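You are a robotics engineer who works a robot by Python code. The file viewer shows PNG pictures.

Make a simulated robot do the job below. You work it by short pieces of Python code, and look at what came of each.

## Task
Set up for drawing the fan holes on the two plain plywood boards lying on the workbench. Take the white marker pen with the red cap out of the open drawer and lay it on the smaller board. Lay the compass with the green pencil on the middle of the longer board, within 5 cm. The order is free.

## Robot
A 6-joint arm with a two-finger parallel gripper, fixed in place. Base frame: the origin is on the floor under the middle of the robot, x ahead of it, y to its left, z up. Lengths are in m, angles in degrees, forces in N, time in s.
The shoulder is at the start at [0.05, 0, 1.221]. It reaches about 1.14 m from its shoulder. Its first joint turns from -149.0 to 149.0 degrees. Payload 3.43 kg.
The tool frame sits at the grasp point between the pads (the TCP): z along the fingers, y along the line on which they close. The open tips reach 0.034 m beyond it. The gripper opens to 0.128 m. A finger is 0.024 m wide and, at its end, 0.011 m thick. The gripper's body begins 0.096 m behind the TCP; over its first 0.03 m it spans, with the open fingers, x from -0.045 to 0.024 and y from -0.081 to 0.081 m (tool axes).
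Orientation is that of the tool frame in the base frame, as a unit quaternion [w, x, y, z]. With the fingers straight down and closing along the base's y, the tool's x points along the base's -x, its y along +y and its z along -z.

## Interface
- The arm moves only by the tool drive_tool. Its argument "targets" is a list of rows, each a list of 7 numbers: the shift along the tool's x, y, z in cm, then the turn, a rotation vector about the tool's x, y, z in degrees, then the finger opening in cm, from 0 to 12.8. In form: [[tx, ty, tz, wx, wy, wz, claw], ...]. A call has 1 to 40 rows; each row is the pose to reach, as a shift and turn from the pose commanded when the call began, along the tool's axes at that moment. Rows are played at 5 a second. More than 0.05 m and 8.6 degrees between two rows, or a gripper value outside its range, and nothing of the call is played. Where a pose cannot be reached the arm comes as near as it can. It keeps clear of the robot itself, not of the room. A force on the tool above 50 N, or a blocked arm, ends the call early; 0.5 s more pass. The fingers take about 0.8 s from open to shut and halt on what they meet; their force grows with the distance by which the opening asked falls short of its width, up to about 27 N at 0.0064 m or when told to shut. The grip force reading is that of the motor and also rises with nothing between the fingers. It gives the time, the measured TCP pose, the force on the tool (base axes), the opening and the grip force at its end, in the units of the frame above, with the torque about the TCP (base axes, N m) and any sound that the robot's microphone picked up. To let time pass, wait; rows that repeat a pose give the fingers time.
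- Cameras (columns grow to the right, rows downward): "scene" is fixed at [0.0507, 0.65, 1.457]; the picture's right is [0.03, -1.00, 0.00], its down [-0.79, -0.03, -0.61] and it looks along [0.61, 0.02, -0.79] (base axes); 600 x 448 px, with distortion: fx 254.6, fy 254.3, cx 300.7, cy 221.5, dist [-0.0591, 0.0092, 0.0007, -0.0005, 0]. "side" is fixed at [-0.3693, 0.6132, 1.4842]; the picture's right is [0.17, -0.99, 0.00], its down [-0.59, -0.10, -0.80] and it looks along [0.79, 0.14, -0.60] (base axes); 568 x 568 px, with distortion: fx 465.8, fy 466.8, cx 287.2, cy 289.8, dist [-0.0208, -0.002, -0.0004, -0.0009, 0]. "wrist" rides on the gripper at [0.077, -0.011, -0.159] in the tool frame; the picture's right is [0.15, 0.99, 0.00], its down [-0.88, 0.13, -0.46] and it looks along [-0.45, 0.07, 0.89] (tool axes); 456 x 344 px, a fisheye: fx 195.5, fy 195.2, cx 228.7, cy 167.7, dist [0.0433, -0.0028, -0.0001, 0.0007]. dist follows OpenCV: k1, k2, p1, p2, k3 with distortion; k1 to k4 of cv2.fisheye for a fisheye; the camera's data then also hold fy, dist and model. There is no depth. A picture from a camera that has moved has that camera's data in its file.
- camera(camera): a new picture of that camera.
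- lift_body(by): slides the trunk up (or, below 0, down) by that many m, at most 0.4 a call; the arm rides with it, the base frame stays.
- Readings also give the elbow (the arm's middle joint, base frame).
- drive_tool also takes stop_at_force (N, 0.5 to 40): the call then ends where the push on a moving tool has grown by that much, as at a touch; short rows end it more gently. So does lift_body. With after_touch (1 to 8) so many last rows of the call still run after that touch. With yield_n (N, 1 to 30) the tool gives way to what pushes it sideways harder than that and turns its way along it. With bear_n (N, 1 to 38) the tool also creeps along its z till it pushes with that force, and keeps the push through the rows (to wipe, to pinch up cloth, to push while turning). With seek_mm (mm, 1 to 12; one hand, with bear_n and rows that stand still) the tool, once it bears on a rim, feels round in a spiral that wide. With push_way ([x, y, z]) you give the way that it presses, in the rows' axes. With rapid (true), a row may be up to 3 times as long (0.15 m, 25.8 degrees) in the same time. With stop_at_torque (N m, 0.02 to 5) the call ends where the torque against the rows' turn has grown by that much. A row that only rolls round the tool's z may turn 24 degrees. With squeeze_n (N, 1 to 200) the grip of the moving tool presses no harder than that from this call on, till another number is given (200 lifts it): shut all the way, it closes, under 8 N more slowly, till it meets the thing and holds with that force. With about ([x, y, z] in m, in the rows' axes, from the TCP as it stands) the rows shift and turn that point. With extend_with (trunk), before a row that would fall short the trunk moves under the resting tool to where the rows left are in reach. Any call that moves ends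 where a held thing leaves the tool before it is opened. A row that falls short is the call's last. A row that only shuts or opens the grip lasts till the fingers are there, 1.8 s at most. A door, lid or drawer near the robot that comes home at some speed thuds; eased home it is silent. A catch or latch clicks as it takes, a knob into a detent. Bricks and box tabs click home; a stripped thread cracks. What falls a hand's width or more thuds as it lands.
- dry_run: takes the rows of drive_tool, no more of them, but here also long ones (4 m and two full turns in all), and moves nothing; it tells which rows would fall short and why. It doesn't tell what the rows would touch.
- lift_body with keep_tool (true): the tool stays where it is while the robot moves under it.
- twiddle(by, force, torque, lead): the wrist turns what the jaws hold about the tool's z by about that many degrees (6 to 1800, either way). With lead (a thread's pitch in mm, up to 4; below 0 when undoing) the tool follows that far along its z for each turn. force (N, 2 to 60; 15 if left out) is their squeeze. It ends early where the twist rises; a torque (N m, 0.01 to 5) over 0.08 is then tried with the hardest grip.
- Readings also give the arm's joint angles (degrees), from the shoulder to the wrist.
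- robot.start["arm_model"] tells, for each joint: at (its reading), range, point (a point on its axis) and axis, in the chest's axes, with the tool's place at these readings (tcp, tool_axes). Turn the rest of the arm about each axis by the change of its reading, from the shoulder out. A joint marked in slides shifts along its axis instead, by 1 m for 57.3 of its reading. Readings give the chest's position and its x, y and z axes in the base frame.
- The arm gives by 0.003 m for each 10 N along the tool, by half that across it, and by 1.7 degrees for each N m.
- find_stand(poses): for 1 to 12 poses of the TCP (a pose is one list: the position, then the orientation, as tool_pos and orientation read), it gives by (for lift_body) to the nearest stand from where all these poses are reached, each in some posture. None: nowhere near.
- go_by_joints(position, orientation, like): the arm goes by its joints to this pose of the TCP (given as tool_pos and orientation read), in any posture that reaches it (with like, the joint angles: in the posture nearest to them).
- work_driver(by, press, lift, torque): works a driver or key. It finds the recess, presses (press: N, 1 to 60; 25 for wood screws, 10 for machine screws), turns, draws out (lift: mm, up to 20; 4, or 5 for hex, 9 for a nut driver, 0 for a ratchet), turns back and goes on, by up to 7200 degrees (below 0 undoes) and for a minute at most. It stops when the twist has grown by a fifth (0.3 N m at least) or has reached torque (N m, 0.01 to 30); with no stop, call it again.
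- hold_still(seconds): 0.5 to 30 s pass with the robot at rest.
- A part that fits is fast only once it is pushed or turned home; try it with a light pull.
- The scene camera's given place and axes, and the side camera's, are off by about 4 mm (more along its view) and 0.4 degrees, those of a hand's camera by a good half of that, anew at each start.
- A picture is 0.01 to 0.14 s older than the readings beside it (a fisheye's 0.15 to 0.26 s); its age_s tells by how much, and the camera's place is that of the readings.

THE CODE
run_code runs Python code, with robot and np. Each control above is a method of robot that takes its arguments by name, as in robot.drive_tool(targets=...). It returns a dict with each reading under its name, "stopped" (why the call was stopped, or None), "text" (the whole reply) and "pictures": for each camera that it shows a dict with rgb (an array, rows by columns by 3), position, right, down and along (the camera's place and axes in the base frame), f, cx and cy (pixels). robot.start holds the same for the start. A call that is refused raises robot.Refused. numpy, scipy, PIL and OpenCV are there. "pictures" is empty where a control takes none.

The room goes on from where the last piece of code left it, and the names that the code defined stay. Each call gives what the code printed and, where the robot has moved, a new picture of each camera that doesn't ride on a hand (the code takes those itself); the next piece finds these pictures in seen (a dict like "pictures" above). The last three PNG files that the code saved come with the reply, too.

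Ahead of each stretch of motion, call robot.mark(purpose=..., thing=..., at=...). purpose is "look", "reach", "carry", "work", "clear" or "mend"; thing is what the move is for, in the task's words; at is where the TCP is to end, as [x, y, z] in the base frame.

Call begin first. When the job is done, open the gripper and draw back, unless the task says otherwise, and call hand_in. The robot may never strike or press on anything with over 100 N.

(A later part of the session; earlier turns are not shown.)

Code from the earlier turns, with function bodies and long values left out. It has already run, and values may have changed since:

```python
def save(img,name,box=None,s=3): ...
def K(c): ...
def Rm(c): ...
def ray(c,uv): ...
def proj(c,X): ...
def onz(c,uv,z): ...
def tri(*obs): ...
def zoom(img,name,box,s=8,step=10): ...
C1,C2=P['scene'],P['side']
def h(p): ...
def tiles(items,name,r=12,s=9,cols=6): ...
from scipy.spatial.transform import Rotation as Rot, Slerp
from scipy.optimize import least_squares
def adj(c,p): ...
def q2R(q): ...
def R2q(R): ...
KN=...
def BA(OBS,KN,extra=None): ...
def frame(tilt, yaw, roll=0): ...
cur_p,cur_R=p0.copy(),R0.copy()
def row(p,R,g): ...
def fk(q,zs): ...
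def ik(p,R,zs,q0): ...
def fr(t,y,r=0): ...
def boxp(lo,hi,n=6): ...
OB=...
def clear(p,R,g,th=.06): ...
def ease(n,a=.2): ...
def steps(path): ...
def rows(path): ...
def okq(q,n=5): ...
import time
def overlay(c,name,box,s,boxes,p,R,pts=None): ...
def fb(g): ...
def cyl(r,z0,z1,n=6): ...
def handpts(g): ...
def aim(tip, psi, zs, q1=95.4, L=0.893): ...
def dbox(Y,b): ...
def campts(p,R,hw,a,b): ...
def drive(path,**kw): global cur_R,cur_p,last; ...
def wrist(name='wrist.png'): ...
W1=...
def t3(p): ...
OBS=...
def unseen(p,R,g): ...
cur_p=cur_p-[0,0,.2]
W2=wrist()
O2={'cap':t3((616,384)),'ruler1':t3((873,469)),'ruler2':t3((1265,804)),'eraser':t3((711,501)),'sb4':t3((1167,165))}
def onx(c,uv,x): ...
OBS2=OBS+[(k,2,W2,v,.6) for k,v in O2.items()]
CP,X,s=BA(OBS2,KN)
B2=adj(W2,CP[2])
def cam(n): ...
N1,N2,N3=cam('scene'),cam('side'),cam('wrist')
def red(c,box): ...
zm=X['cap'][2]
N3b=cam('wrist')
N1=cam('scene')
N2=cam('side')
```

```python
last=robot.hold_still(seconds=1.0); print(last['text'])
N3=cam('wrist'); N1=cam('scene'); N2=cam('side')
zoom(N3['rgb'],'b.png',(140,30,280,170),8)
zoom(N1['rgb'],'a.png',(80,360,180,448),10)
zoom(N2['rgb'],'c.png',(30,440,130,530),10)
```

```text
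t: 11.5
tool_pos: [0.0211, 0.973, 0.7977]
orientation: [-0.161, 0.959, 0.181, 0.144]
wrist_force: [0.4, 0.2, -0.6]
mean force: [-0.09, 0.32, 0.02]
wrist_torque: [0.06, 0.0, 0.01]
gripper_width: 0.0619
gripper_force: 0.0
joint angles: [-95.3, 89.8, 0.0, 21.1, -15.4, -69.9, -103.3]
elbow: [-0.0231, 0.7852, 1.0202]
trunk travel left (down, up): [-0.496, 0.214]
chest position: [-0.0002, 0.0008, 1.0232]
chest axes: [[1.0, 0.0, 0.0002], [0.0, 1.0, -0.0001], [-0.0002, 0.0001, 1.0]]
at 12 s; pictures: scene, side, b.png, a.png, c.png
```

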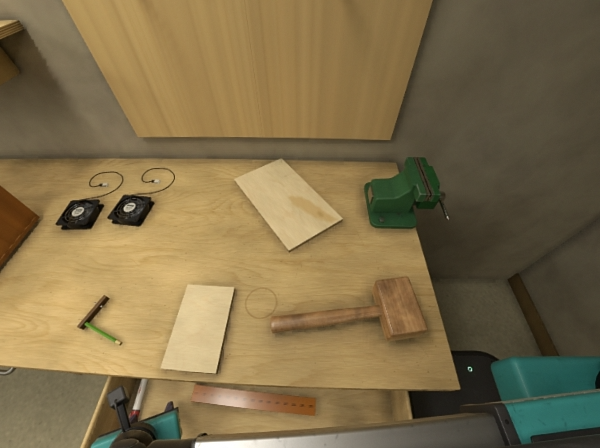

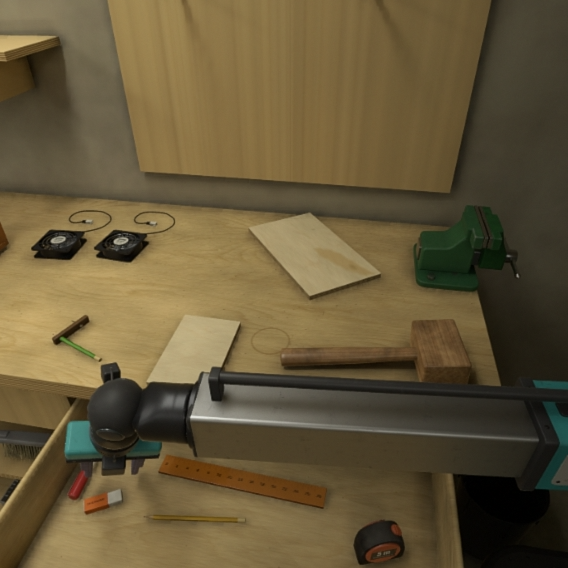

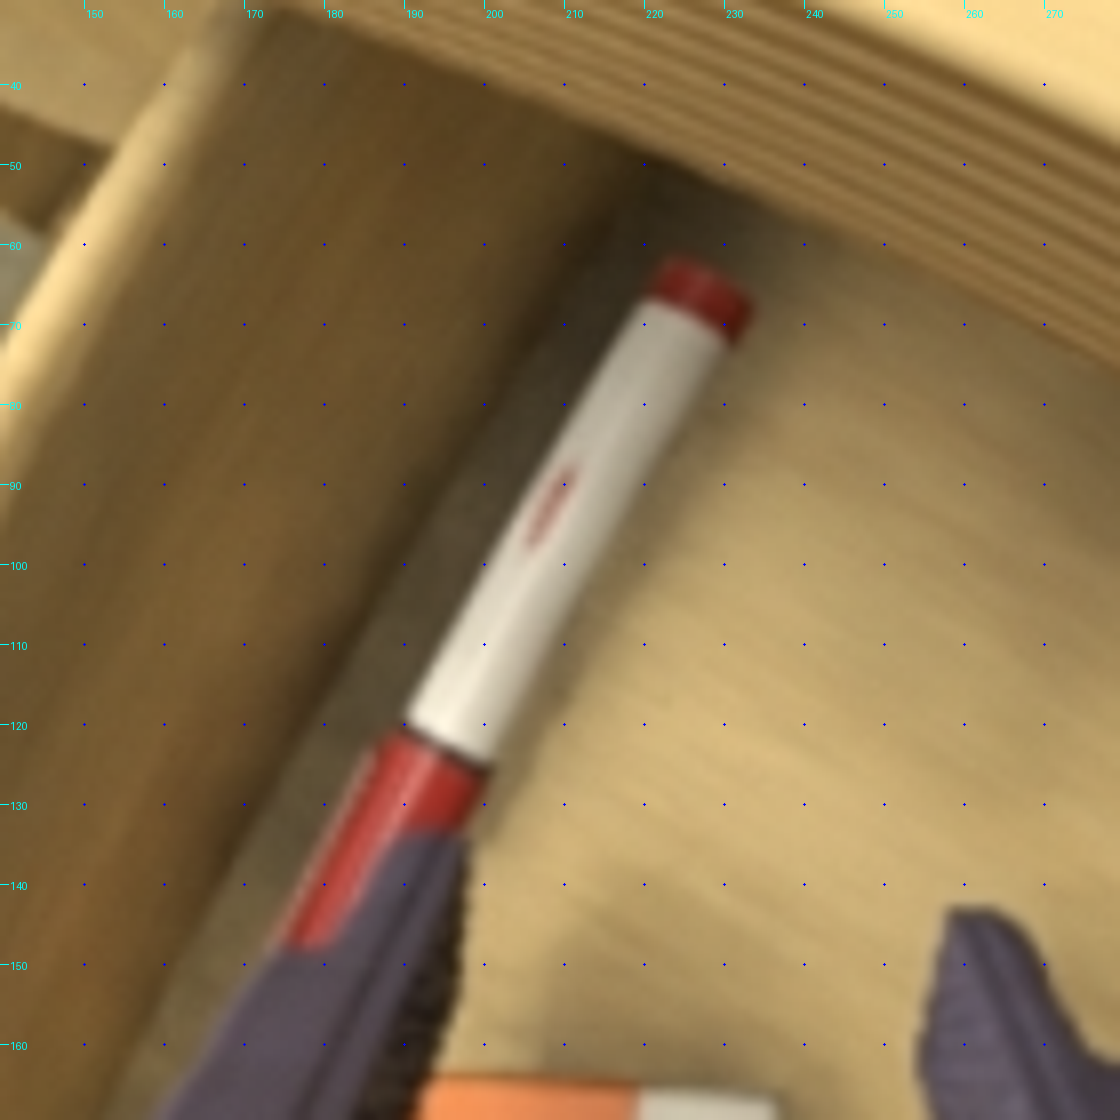

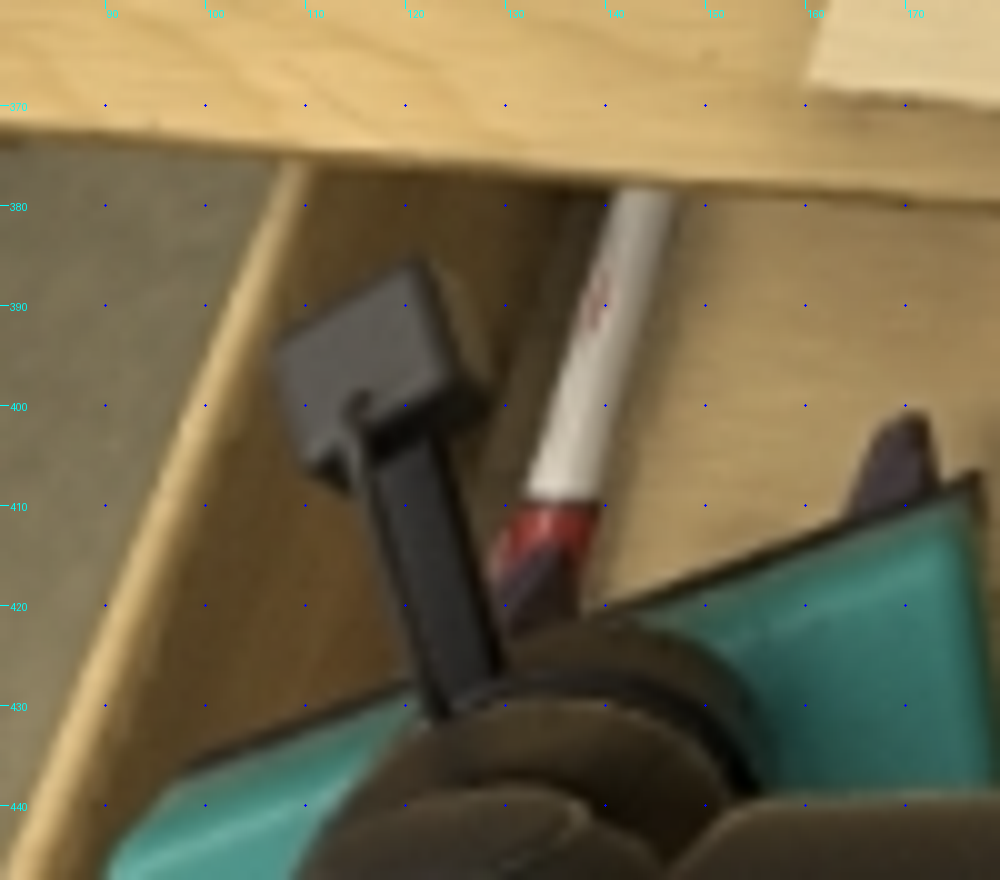

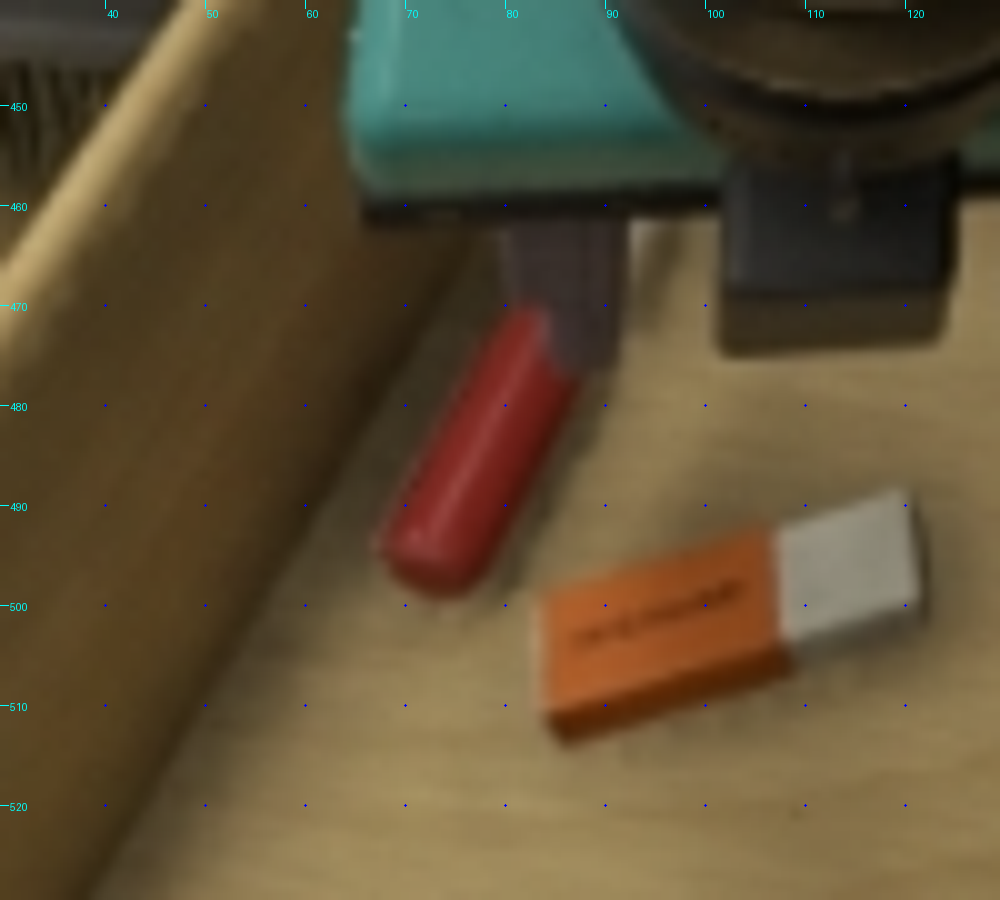

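```python
for uv in [(228.5,64),(195.2,123),(190,120),(201,125.7),(220,66.5),(230.5,72.5),(185,124),(174,147)]: print('marker',uv,onz(N3,uv,zm))
print(onz(N1,(135.5,409.7),zm),onz(N1,(144,378.5),zm),onz(N2,(72.7,495.3),zm))
print('eraser',[onz(N2,uv,.7335) for uv in [(83,499.3),(84,510.7),(121.5,499.5),(119.7,488.3)]])
print('wall',[onz(N3,uv,.727) for uv in [(200,80),(180,117),(160,155)]],onz(N2,(60,491),.727),onz(N1,(136,379),.727))
print('rows',last['t'])
```

```text
marker (228.5, 64) [0.1177 1.0474 0.7359]
marker (195.2, 123) [0.03   1.0435 0.7359]
marker (190, 120) [0.0297 1.052  0.7359]
marker (201, 125.7) [0.031  1.0348 0.7359]
marker (220, 66.5) [0.1097 1.0555 0.7359]
marker (230.5, 72.5) [0.1088 1.0387 0.7359]
marker (185, 124) [0.0218 1.0554 0.7359]
marker (174, 147) [-0.0122  1.0531  0.7359]
[0.0308 1.0447 0.7359] [0.0965 1.0487 0.7359] [-0.0159  1.0428  0.7359]
eraser [array([-0.0183,  1.0231,  0.7335]), array([-0.0364,  1.0112,  0.7335]), array([-0.0069,  0.9584,  0.7335]), array([0.0116, 0.9706, 0.7335])]
wall [array([0.0827, 1.0741, 0.727 ]), array([0.0252, 1.0715, 0.727 ]), array([-0.0362,  1.0708,  0.727 ])] [-0.0084  1.0739  0.727 ] [0.0946 1.074  0.727 ]
rows 11.5
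at 12 s; pictures: none, as the robot has not moved
```

```python
ZF=.727; RM=.0085
mA=np.array([-.016,1.042,ZF+RM]); mB=np.array([.118,1.048,ZF+RM]); md=(mB-mA)/np.linalg.norm(mB-mA); mC=(mA+mB)/2
OB['wallL']=([-.3,1.073,.7],[.5,1.09,.83])
gx,gz=np.meshgrid(np.linspace(-.012,.012,49),np.linspace(.004,.034,61)); PAD=np.stack([gx.ravel(),0*gx.ravel(),gz.ravel()],1)
def contact(p,R,y):
    Y=p+(PAD+[0,y,0])@R.T; v=Y-mA; v=v-np.outer(v@md,md); d=np.linalg.norm(v,axis=1); i=d.argmin(); return d[i]-RM,Y[i],v[i]/d[i]
def lowest(p,R,g): return (p+handpts(g)['fing']@R.T)[:,2].min()
def pinch(xt,psi,c=0.0,q1=95.4,L=.894):
    def f(x):
        p,R=aim([xt,x[0],x[1]],psi,1.023,q1,L); return [contact(p,R,x[2]/2)[0],contact(p,R,-x[2]/2)[0],lowest(p,R,x[2])-ZF-c]
    x=least_squares(f,[1.046,.741,.02],x_scale=.001,diff_step=1e-4).x; p,R=aim([xt,x[0],x[1]],psi,1.023,q1,L)
    _,a,na=contact(p,R,x[2]/2); _,b,nb=contact(p,R,-x[2]/2); l=(a-b)/np.linalg.norm(a-b)
    return p,R,x,np.degrees(np.arccos(l@na)),90-np.degrees(np.arccos(na@nb))/2,(a+b)/2
for xt in (.035,.045,.06,.075):
    for psi in (2,8,14,20,26,34):
        p,R,x,ang,ang2,c=pinch(xt,psi)
        print(xt,psi,'roll %.0f'%np.degrees(np.arcsin(-R[2,1])),x,'cone %.0f sect %.0f cx %.3f'%(ang,ang2,c[0]),{k:v for k,v in clear(p,R,.03,.025).items() if 'floor' not in k})
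```

```text
0.035 2 roll 34 [1.041  0.7403 0.0162] cone 18 sect 18 cx 0.023 {'cam-top': 0.012, 'cam-sb': 0.025, 'fing-wallL': 0.009}
0.035 8 roll 33 [1.0421 0.7406 0.0165] cone 17 sect 16 cx 0.024 {'cam-top': 0.016, 'fing-wallL': 0.009}
0.035 14 roll 31 [1.043  0.7409 0.0172] cone 41 sect 22 cx 0.028 {'cam-top': 0.02, 'fing-wallL': 0.008}
0.035 20 roll 29 [1.0436 0.7412 0.0186] cone 55 sect 28 cx 0.030 {'fing-wallL': 0.007}
0.035 26 roll 26 [1.0442 0.7415 0.0206] cone 61 sect 31 cx 0.031 {'fing-wallL': 0.005}
0.035 34 roll 22 [1.0449 0.7416 0.0244] cone 67 sect 33 cx 0.033 {'fing-wallL': 0.004}
0.045 2 roll 34 [1.0411 0.7407 0.0161] cone 19 sect 18 cx 0.033 {'cam-top': 0.011, 'cam-sb': 0.023, 'fing-wallL': 0.009}
0.045 8 roll 33 [1.0422 0.741  0.0164] cone 16 sect 16 cx 0.034 {'cam-top': 0.015, 'cam-sb': 0.025, 'fing-wallL': 0.008}
0.045 14 roll 31 [1.0433 0.7413 0.0171] cone 35 sect 20 cx 0.037 {'cam-top': 0.019, 'fing-wallL': 0.008}
0.045 20 roll 29 [1.0441 0.7415 0.0184] cone 49 sect 25 cx 0.039 {'cam-top': 0.024, 'fing-wallL': 0.006}
0.045 26 roll 26 [1.0447 0.7417 0.0204] cone 58 sect 28 cx 0.041 {'fing-wallL': 0.005}
0.045 34 roll 22 [1.0456 0.7417 0.0241] cone 65 sect 32 cx 0.042 {'fing-wallL': 0.004}
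0.06 2 roll 35 [1.0412 0.7414 0.016 ] cone 20 sect 20 cx 0.049 {'cam-top': 0.01, 'cam-sb': 0.02, 'fing-wallL': 0.009}
0.06 8 roll 33 [1.0424 0.7416 0.0163] cone 17 sect 17 cx 0.049 {'cam-top': 0.014, 'cam-sb': 0.021, 'fing-wallL': 0.008}
0.06 14 roll 31 [1.0436 0.7418 0.017 ] cone 28 sect 18 cx 0.051 {'cam-top': 0.018, 'fing-wallL': 0.008}
0.06 20 roll 29 [1.0446 0.742  0.0182] cone 43 sect 22 cx 0.053 {'cam-top': 0.023, 'fing-wallL': 0.006}
0.06 26 roll 26 [1.0455 0.742  0.02  ] cone 52 sect 24 cx 0.055 {'fing-wallL': 0.005}
0.06 34 roll 21 [1.0465 0.7418 0.0238] cone 63 sect 30 cx 0.056 {'fing-wallL': 0.003}
0.075 2 roll 36 [1.0412 0.7421 0.0157] cone 22 sect 22 cx 0.064 {'cam-top': 0.008, 'cam-sb': 0.017, 'fing-wallL': 0.008}
0.075 8 roll 34 [1.0425 0.7423 0.0162] cone 19 sect 18 cx 0.064 {'cam-top': 0.013, 'cam-sb': 0.017, 'fing-wallL': 0.008}
0.075 14 roll 32 [1.0439 0.7424 0.0168] cone 23 sect 17 cx 0.065 {'cam-top': 0.017, 'cam-sb': 0.021, 'fing-wallL': 0.007}
0.075 20 roll 29 [1.045  0.7425 0.0179] cone 38 sect 20 cx 0.067 {'cam-top': 0.022, 'fing-wallL': 0.006}
0.075 26 roll 25 [1.0461 0.7424 0.0197] cone 50 sect 24 cx 0.069 {'fing-wallL': 0.004}
0.075 34 roll 20 [1.0474 0.742  0.0236] cone 61 sect 29 cx 0.070 {'fing-wallL': 0.002}
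at 12 s; pictures: none, as the robot has not moved
```

```python
pP,RP,xP,ang,_,cP=pinch(.061,10); print(pP,xP,ang,cP)
tip0=cur_p+.034*cur_R[:,2]
pH=pP-.020*RP[:,2]+[0.004,0,0]
tipH=pH+.034*RP[:,2]
def blend(pa,Ra,ga,pb,Rb,gb,n,a=.35,piv=0.034):
    sl=Slerp([0,1],Rot.from_matrix([Ra,Rb])); ta=pa+piv*Ra[:,2]; tb=pb+piv*Rb[:,2]; out=[]
    for u in ease(n,a):
        R=sl(min(u,1)).as_matrix(); out.append((ta+(tb-ta)*u-piv*R[:,2],R,ga+(gb-ga)*u))
    return out
pH=pP+np.array([0,-.010,.016])
path=blend(cur_p,cur_R,6,pH,RP,2.6,7)
path=[(p,R,max(2.6,6-(i+1)*.8)) for i,(p,R,g) in enumerate(path)]
q=np.array(last['joint angles'])
for p,R,g in path:
    q=ik(p,R,1.023,q); print(p+.034*R[:,2],np.round(q,1),clear(p,R,min(.062,g/100+.016),.02))
t=robot.dry_run(targets=rows(path+[(pP,RP,2.6)]))['text']; print(t)
if t.startswith('every'):
    robot.mark(purpose='reach',thing='white marker pen with the red cap',at=[float(v) for v in pP])
    drive(path); N3=cam('wrist')
    pm,Rmm=np.array(last['tool_pos']),q2R(last['orientation'])
    overlay(N3,'b.png',(160,50,300,200),7,fb(last['gripper_width']),pm,Rmm,[mA+md*s+[0,dy,0] for s in np.linspace(0,.134,8) for dy in (0,)])
    save(N3['rgb'],'wrist.png',s=3)
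```

```text
[0.0495 1.024  0.7676] [1.0429 0.7417 0.0165] 16.625393517104868 [0.0498 1.0437 0.7374]
[0.0314 0.9872 0.7647] [ -95.2   89.6    0.    21.   -15.7  -69.2 -102.4] {}
[0.0359 0.9941 0.7636] [-95.2  89.2   0.   20.9 -17.1 -66.9 -99.1] {}
[0.0423 1.004  0.7621] [-95.2  88.6  -0.   20.8 -19.4 -63.8 -94.1] {'fing-floor': 0.018}
[0.0487 1.0139 0.7606] [-95.3  88.   -0.   20.7 -22.  -60.7 -88.6] {'fing-floor': 0.016}
[0.0551 1.0238 0.7591] [-95.4  87.3  -0.   20.7 -25.1 -57.9 -82.9] {'fing-floor': 0.013}
[0.0596 1.0307 0.7581] [-95.4  86.7   0.   20.8 -27.4 -56.1 -78.7] {'fing-wallL': 0.015, 'fing-floor': 0.011}
[0.061  1.0329 0.7577] [-95.5  86.6   0.   20.8 -28.2 -55.6 -77.3] {'fing-wallL': 0.013, 'fing-floor': 0.01}
every row is in reach
t: 13.5
tool_pos: [0.0466, 1.015, 0.7838]
orientation: [-0.293, 0.937, 0.019, 0.189]
wrist_force: [0.0, -0.2, -0.1]
wrist_torque: [0.01, -0.02, 0.02]
gripper_width: 0.0251
gripper_force: 0.0
joint angles: [-95.7, 86.7, 0.0, 20.8, -28.6, -55.7, -77.0]
elbow: [-0.0264, 0.7784, 0.9767]
joints allow a turn about the tool's z of: [250.0, -90.0]
trunk travel left (down, up): [-0.496, 0.214]
chest position: [-0.0003, 0.0008, 1.0232]
chest axes: [[1.0, 0.0, 0.0003], [0.0, 1.0, -0.0001], [-0.0003, 0.0001, 1.0]]
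stopped None err [-0.0029  0.001   0.0002] [ 0.1462 -0.2243 -0.1281]
at 14 s; pictures: scene, side, b.png, wrist.png
```

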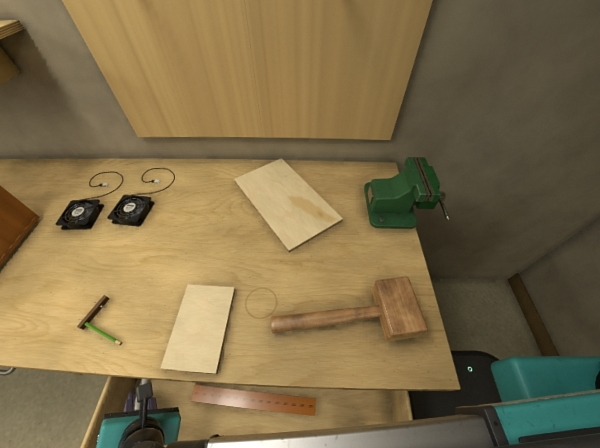

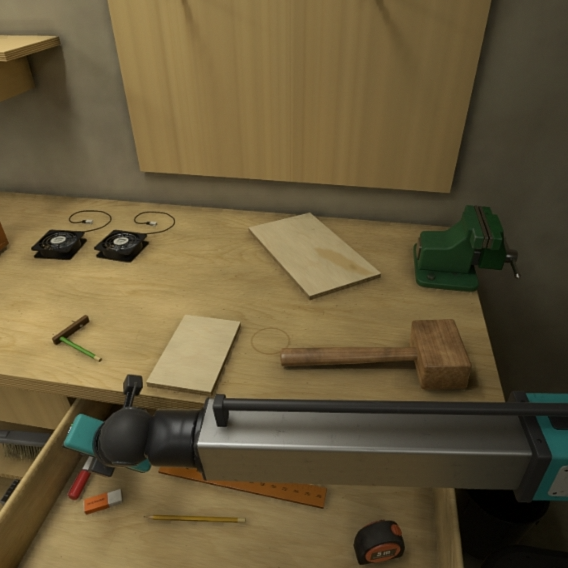

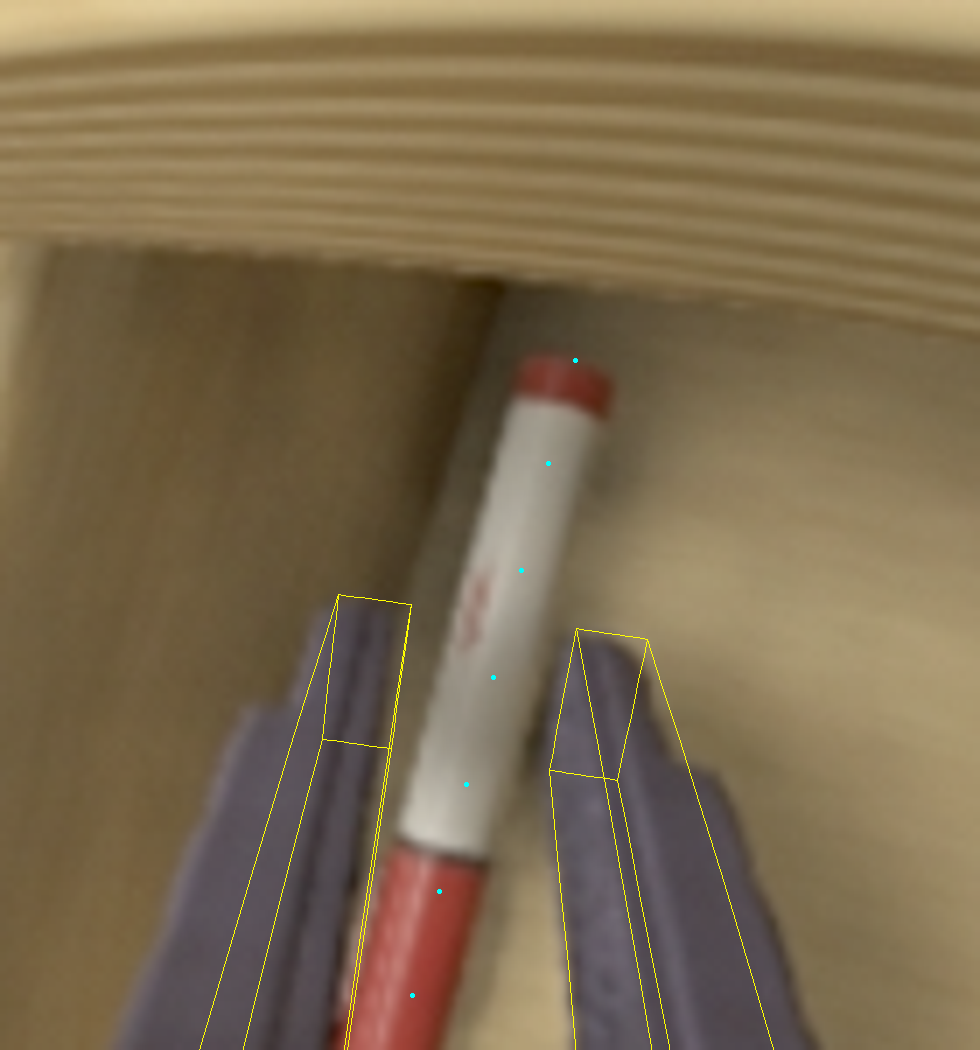

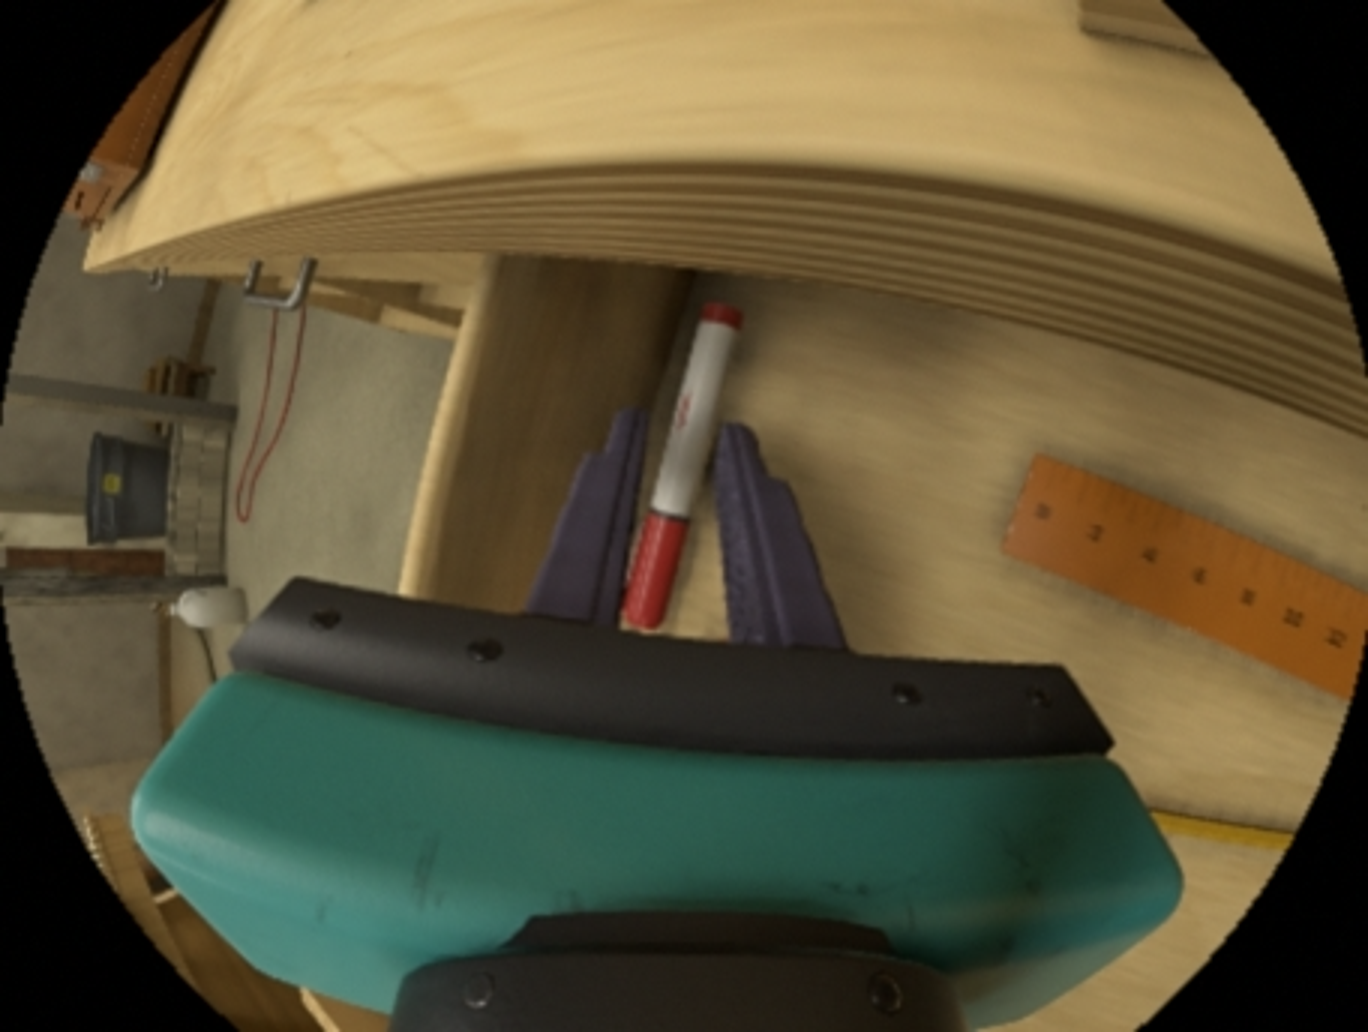

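```python
base=pP+[.001,0,0]
offs=[(-.008,.0135),(-.0052,.010),(-.0026,.007),(-.001,.0048),(0,.0033),(0,.0022),(0,.0012),(0,.0003),(0,-.0005)]
path=[(base+[0,a,b],RP,2.6) for a,b in offs]
print(robot.dry_run(targets=rows(path))['text'])
drive(path,stop_at_force=3)
def look(box=(160,50,300,200),pts=None):
    global N3,pm,Rmm
    N3=cam('wrist'); pm,Rmm=np.array(last['tool_pos']),q2R(last['orientation'])
    overlay(N3,'b.png',box,7,[],pm,Rmm,pts); print('tip',pm+.034*Rmm[:,2],'lowest',lowest(pm,Rmm,last['gripper_width']),clear(pm,Rmm,last['gripper_width'],.02))
look(pts=[mA+md*s for s in np.linspace(0,.134,8)])
```

```text
every row is in reach
t: 15.7
tool_pos: [0.0473, 1.0246, 0.7687]
orientation: [-0.293, 0.937, 0.02, 0.19]
wrist_force: [0.4, 0.2, 0.3]
wrist_torque: [0.0, 0.01, 0.01]
gripper_width: 0.0251
gripper_force: 0.0
joint angles: [-95.5, 85.7, 0.0, 21.4, -28.9, -54.8, -76.6]
elbow: [-0.0268, 0.7898, 0.9625]
joints allow a turn about the tool's z of: [250.0, -90.0]
trunk travel left (down, up): [-0.496, 0.214]
chest position: [-0.0002, 0.0008, 1.0232]
chest axes: [[1.0, 0.0, 0.0002], [0.0, 1.0, -0.0001], [-0.0002, 0.0001, 1.0]]
stopped None err [-0.0032  0.0006  0.0016] [ 0.1271 -0.3652 -0.0541]
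tip [0.059  1.0435 0.743 ] lowest 0.7258300915308933 {'cam-top': 0.017, 'fing-wallL': 0.009, 'fing-floor': 0.0}
at 16 s; pictures: scene, side, b.png
```

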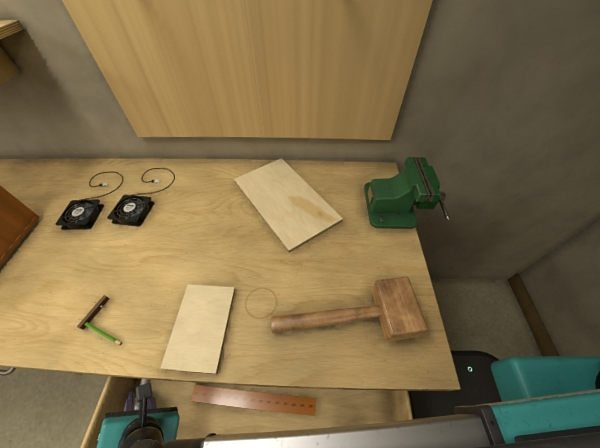

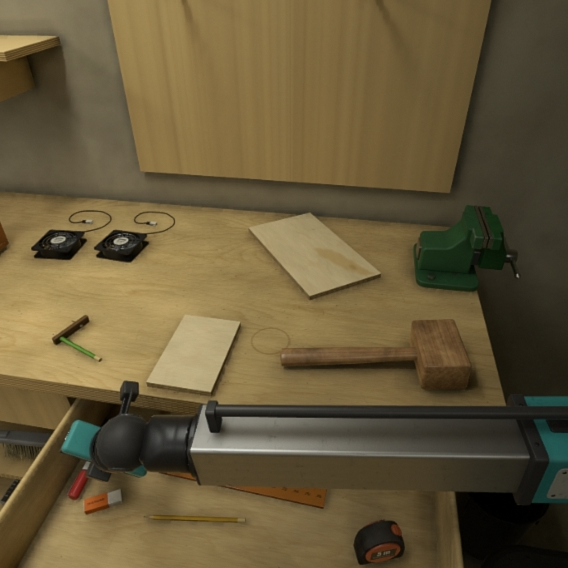

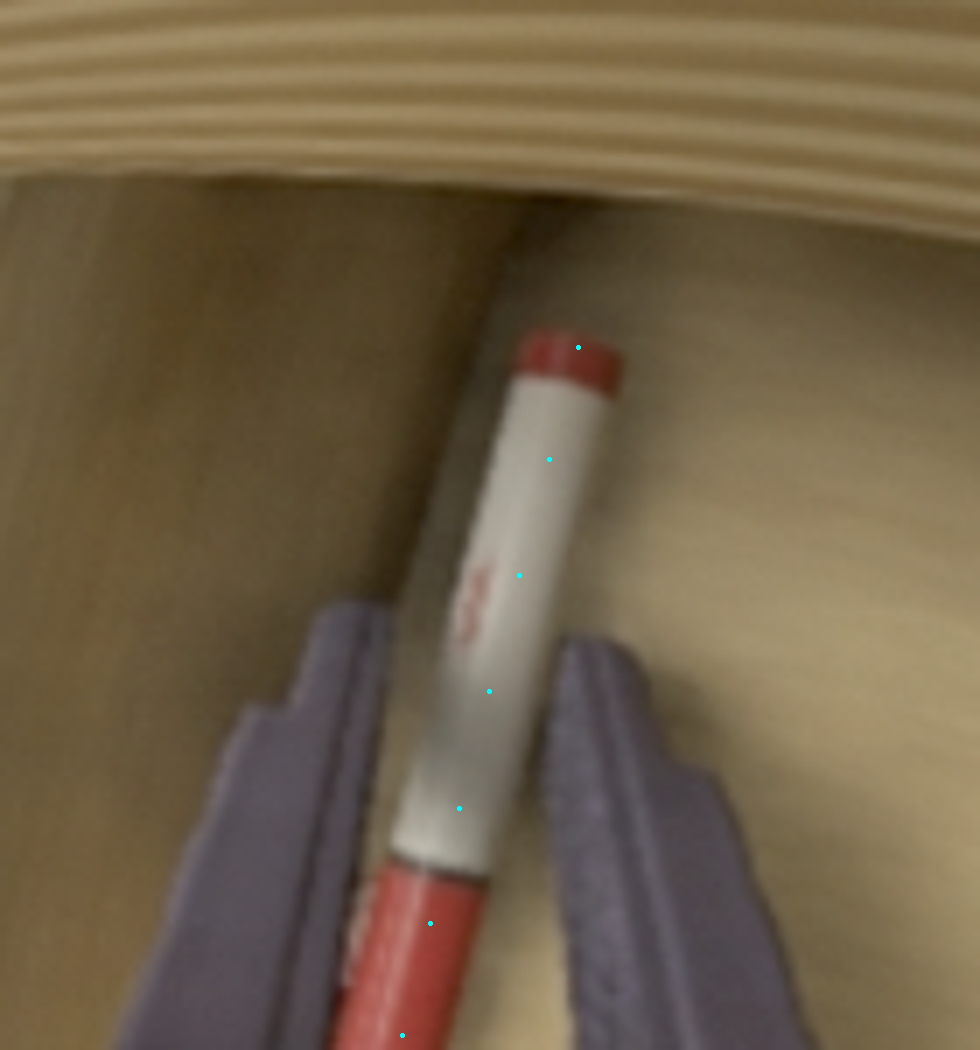

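```python
path=[(cur_p+np.array([0,.25,-1])*d,RP,2.6) for d in np.arange(1,9)*.0008]
print(robot.dry_run(targets=rows(path))['text'])
drive(path,stop_at_force=3)
look(pts=[mA+md*s for s in np.linspace(0,.134,8)])
```

```text
every row is in reach
t: 17.1
tool_pos: [0.047, 1.024, 0.7675]
orientation: [-0.293, 0.937, 0.02, 0.19]
wrist_force: [-0.3, 0.2, 1.2]
wrist_torque: [0.01, 0.01, -0.01]
gripper_width: 0.025
gripper_force: 0.1
joint angles: [-95.6, 85.6, 0.0, 21.4, -28.9, -54.7, -76.5]
elbow: [-0.0266, 0.7881, 0.9608]
joints allow a turn about the tool's z of: [250.0, -90.0]
trunk travel left (down, up): [-0.498, 0.212]
chest position: [-0.0002, 0.0007, 1.0231]
chest axes: [[1.0, 0.0, 0.0002], [0.0, 1.0, 0.0], [-0.0002, 0.0, 1.0]]
stopped in row 4: the force on the tool changed by as much as was asked; the commanded pose now lies on the row's line, as far along as the tool got
stopped stopped in row 4: the force on the tool changed by as much as was asked; the commanded pose now lies on the row's line, as far along as the tool got err [-0.0035 -0.0016  0.0068] [ 0.1271 -0.3652 -0.0541]
tip [0.0587 1.0429 0.7418] lowest 0.7246571570240663 {'cam-top': 0.016, 'fing-wallL': 0.01, 'fing-floor': 0.0}
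at 17 s; pictures: scene, side, b.png
```

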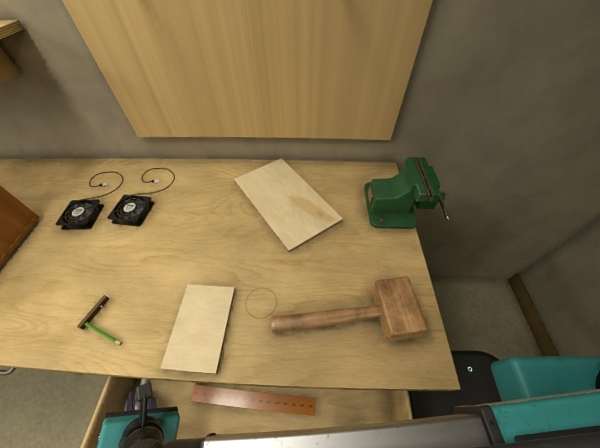

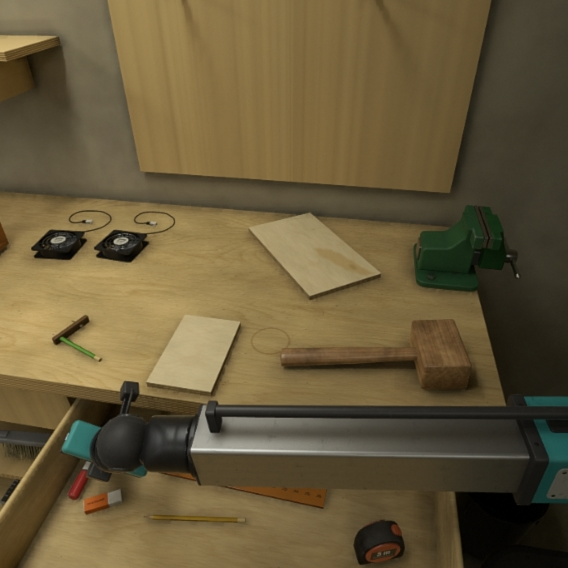

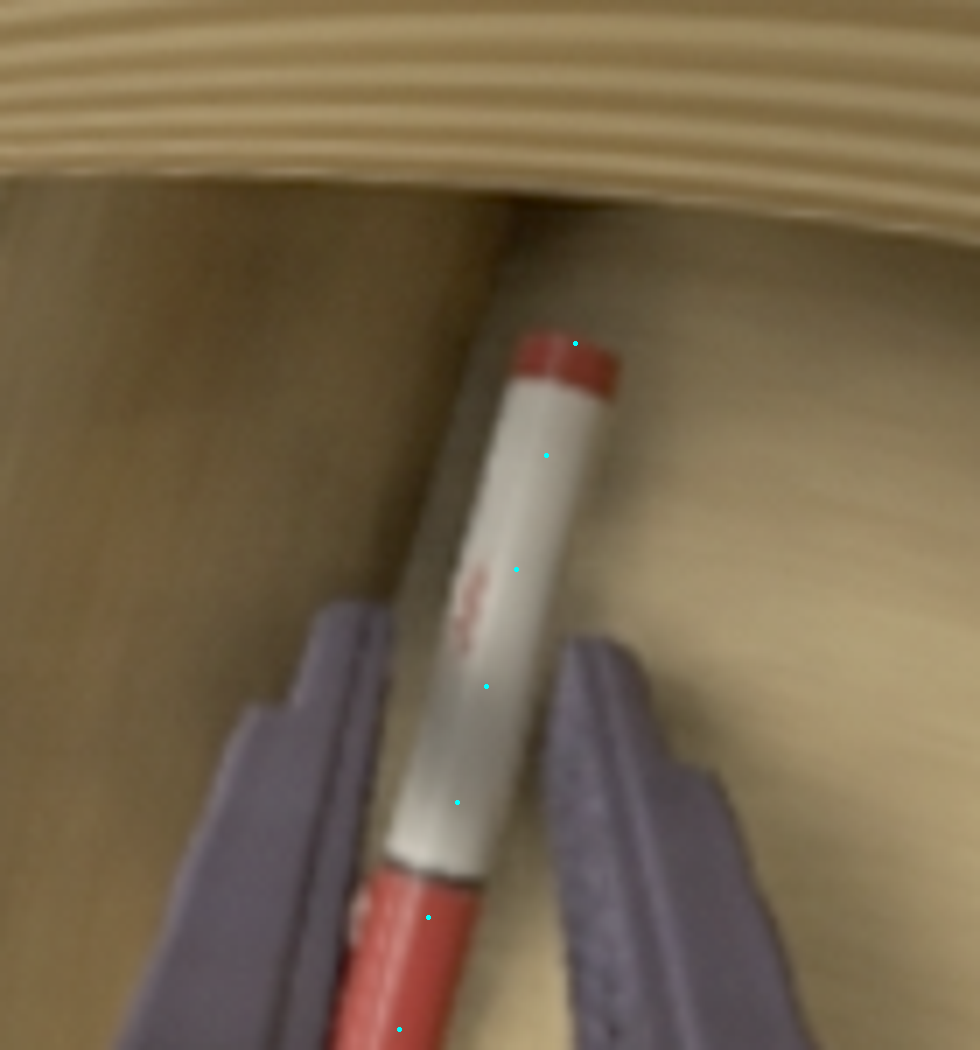

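```python
b=cur_p.copy(); Rb=cur_R.copy()
path=[(b+[0,0,-dz/1000],Rb,g) for dz,g in [(.2,2.1),(.7,2.1),(1.3,2.1),(1.8,0),(2.2,0),(2.3,0),(2.3,0),(2.3,0),(2.3,0)]]
drive(path,squeeze_n=10)
look(pts=[mA+md*s for s in np.linspace(0,.134,8)])
```

```text
t: 20.0
tool_pos: [0.0473, 1.0248, 0.7663]
orientation: [-0.295, 0.937, 0.018, 0.188]
wrist_force: [0.0, 0.6, 2.9]
mean force: [0.42, 0.23, 2.69]
wrist_torque: [0.09, -0.05, 0.01]
gripper_width: 0.0154
gripper_force: 8.4
joint angles: [-95.6, 85.4, 0.0, 21.4, -29.1, -54.4, -76.1]
elbow: [-0.0268, 0.7907, 0.9593]
joints allow a turn about the tool's z of: [250.0, -90.0]
trunk travel left (down, up): [-0.498, 0.212]
chest position: [-0.0002, 0.0006, 1.0232]
chest axes: [[1.0, 0.0, 0.0002], [0.0, 1.0, 0.0002], [-0.0002, -0.0002, 1.0]]
stopped None err [0.0003 0.0008 0.0011] [ 0.2536  0.2863 -0.104 ]
tip [0.0589 1.0438 0.7406] lowest 0.7260586803536059 {'cam-top': 0.014, 'fing-wallL': 0.013, 'fing-floor': 0.0}
at 20 s; pictures: scene, side, b.png
```

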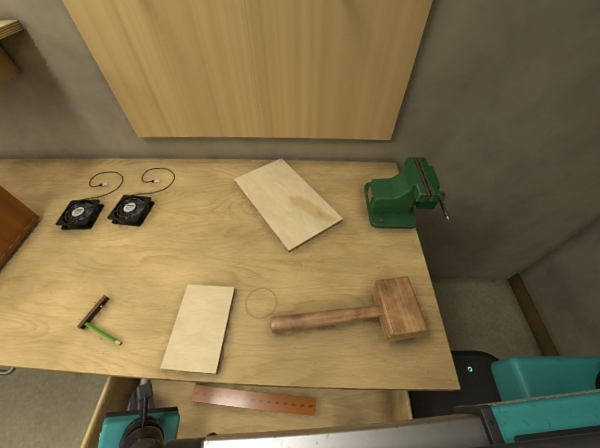

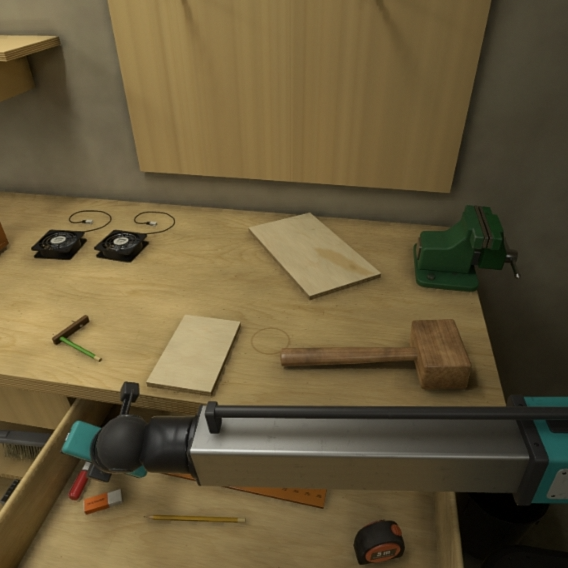

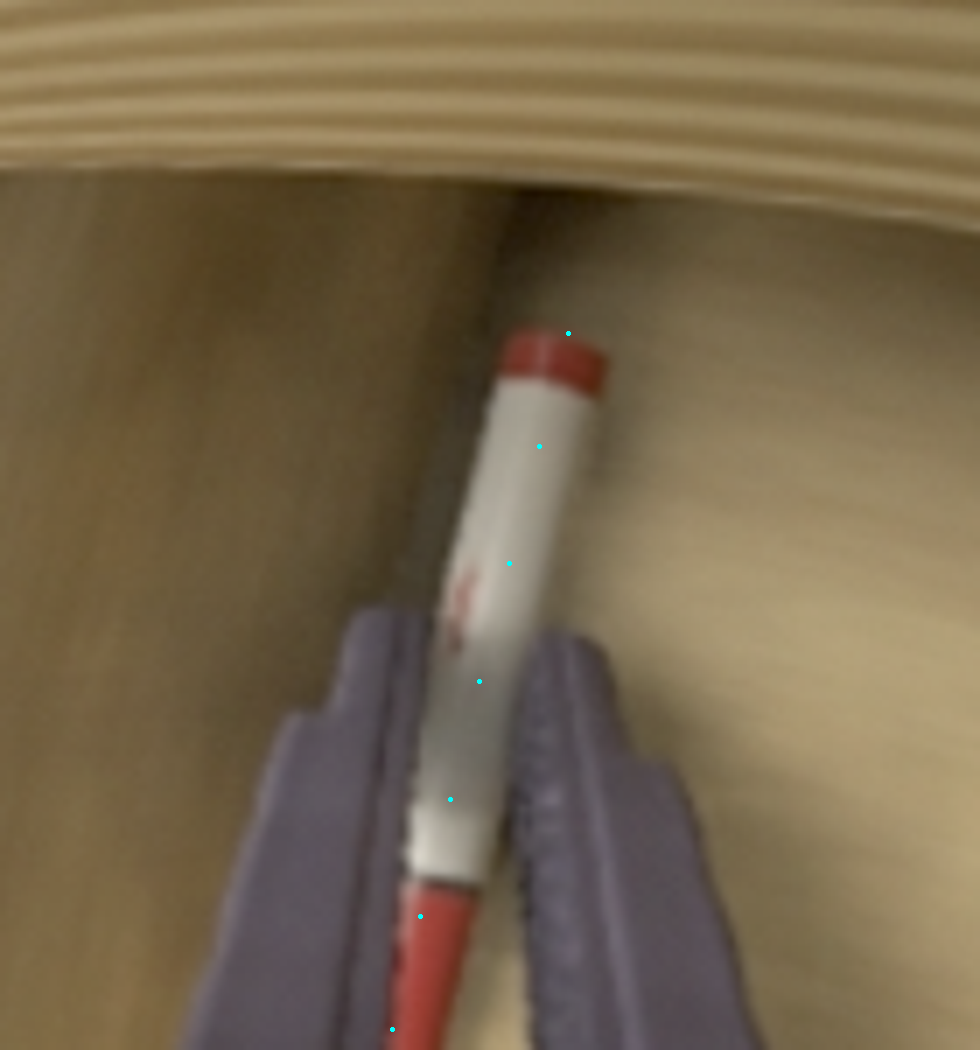

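```python
G0=np.array([.049,1.046,.734]); gt=Rmm.T@(G0-pm)
def aimg(G,psi,q1,L):
    tip=G+[.01,0,.007]
    for _ in range(5):
        p,R=aim(tip,psi,1.023,q1,L); tip=tip+G-(p+R@gt)
    return p,R
ER=np.array([[-.0183,1.0231],[-.0364,1.0112],[-.0069,.9584],[.0116,.9706]]); ERP=np.concatenate([ER[i]+np.linspace(0,1,20)[:,None]*(ER[(i+1)%4]-ER[i]) for i in range(4)])
def mcheck(G,ps):
    m=np.array([np.cos(np.radians(ps)),np.sin(np.radians(ps))]); Ls=G[:2]+np.linspace(-.066,.069,30)[:,None]*m
    return 'eraser %.3f wall %.3f'%(np.linalg.norm(Ls[:,None]-ERP[None],axis=2).min()-.0085,1.073-Ls[:,1].max()-.0085)
w=pm-.246*Rmm[:,2]-[.05,0,1.023]; L0=np.linalg.norm(w); a0=np.degrees(np.arctan2(w[1],w[0])); print(L0,a0)
G1=np.array([.072,1.043,.7375]); G2=np.array([.071,1.002,.736])
path=[];q=np.array(last['joint angles'])
for u in ease(14,.3):
    G=(1-u)**2*G0+2*u*(1-u)*G1+u*u*G2; G[2]=.734+.002*min(1,u*6); v=u**1.5; psi=10+34*v
    p,R=aimg(G,psi,a0+(95.5-a0)*u,L0+(.892-L0)*u); path.append((p,R,0)); q=ik(p,R,1.023,q)
    print(G,'roll %.0f'%np.degrees(np.arcsin(-R[2,1])),np.round(q,1),mcheck(G,psi-6),clear(p,R,.016,.02),round(lowest(p,R,.016),4))
print(mcheck(G2,44),steps(path),robot.dry_run(targets=rows(path))['text'])
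```

```text
0.8942683915084633 95.58125590902671
[0.0496 1.0459 0.7342] roll 33 [-95.6  85.4  -0.   21.4 -29.2 -54.5 -76.1] eraser 0.010 wall 0.014 {'cam-top': 0.015, 'fing-wallL': 0.013, 'fing-floor': 0.0} 0.7261
[0.0512 1.0456 0.7346] roll 33 [-95.6  85.4  -0.   21.4 -29.5 -54.6 -76.2] eraser 0.009 wall 0.014 {'cam-top': 0.015, 'fing-wallL': 0.013, 'fing-floor': 0.001} 0.7265
[0.054  1.0448 0.7354] roll 32 [-95.6  85.4   0.   21.4 -30.2 -54.8 -76.8] eraser 0.008 wall 0.013 {'cam-top': 0.017, 'fing-wallL': 0.014, 'fing-floor': 0.001} 0.7275
[0.0575 1.0431 0.736 ] roll 31 [-95.6  85.5   0.   21.4 -30.9 -55.2 -78.4] eraser 0.007 wall 0.013 {'cam-top': 0.02, 'fing-wallL': 0.015, 'fing-floor': 0.002} 0.7284
[0.0608 1.0406 0.736 ] roll 29 [-95.6  85.5  -0.   21.4 -31.4 -55.7 -80.8] eraser 0.007 wall 0.012 {'fing-wallL': 0.018, 'fing-floor': 0.003} 0.7289
[0.0636 1.0374 0.736 ] roll 27 [-95.6  85.5   0.   21.4 -31.8 -56.4 -84.1] eraser 0.007 wall 0.012 {'fing-wallL': 0.02, 'fing-floor': 0.004} 0.7295
[0.066  1.0335 0.736 ] roll 24 [-95.5  85.6  -0.   21.4 -31.9 -57.3 -88.2] eraser 0.006 wall 0.012 {'fing-floor': 0.004} 0.7304
[0.0679 1.0288 0.736 ] roll 21 [-95.5  85.8   0.   21.4 -31.8 -58.3 -93.2] eraser 0.004 wall 0.012 {'fing-floor': 0.005} 0.7314
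[0.0694 1.0234 0.736 ] roll 17 [-95.5  86.    0.   21.4 -31.5 -59.5 -98.8] eraser 0.002 wall 0.013 {'fing-floor': 0.007} 0.7327
[0.0704 1.0173 0.736 ] roll 12 [ -95.5   86.2    0.    21.3  -30.9  -60.8 -105.2] eraser -0.000 wall 0.015 {'body-top': 0.017, 'fing-floor': 0.008} 0.7341
[0.0709 1.011  0.736 ] roll 8 [ -95.5   86.4    0.    21.3  -30.3  -62.1 -111.5] eraser -0.003 wall 0.017 {'body-top': 0.012, 'fing-floor': 0.01} 0.7355
[0.071 1.006 0.736] roll 5 [ -95.5   86.5   -0.    21.3  -29.7  -63.2 -116.3] eraser -0.002 wall 0.018 {'body-top': 0.008, 'fing-floor': 0.011} 0.7366
[0.071  1.0032 0.736 ] roll 3 [ -95.5   86.6    0.    21.3  -29.4  -63.8 -119. ] eraser 0.002 wall 0.020 {'body-top': 0.007, 'fing-floor': 0.011} 0.7372
[0.071 1.002 0.736] roll 2 [ -95.5   86.7   -0.    21.3  -29.3  -64.  -120. ] eraser 0.003 wall 0.020 {'body-top': 0.006, 'fing-floor': 0.011} 0.7374
eraser 0.010 wall 0.015 (np.float64(0.0046100354658798175), np.float64(6.099060170163102)) every row is in reach
at 20 s; pictures: scene, side
```

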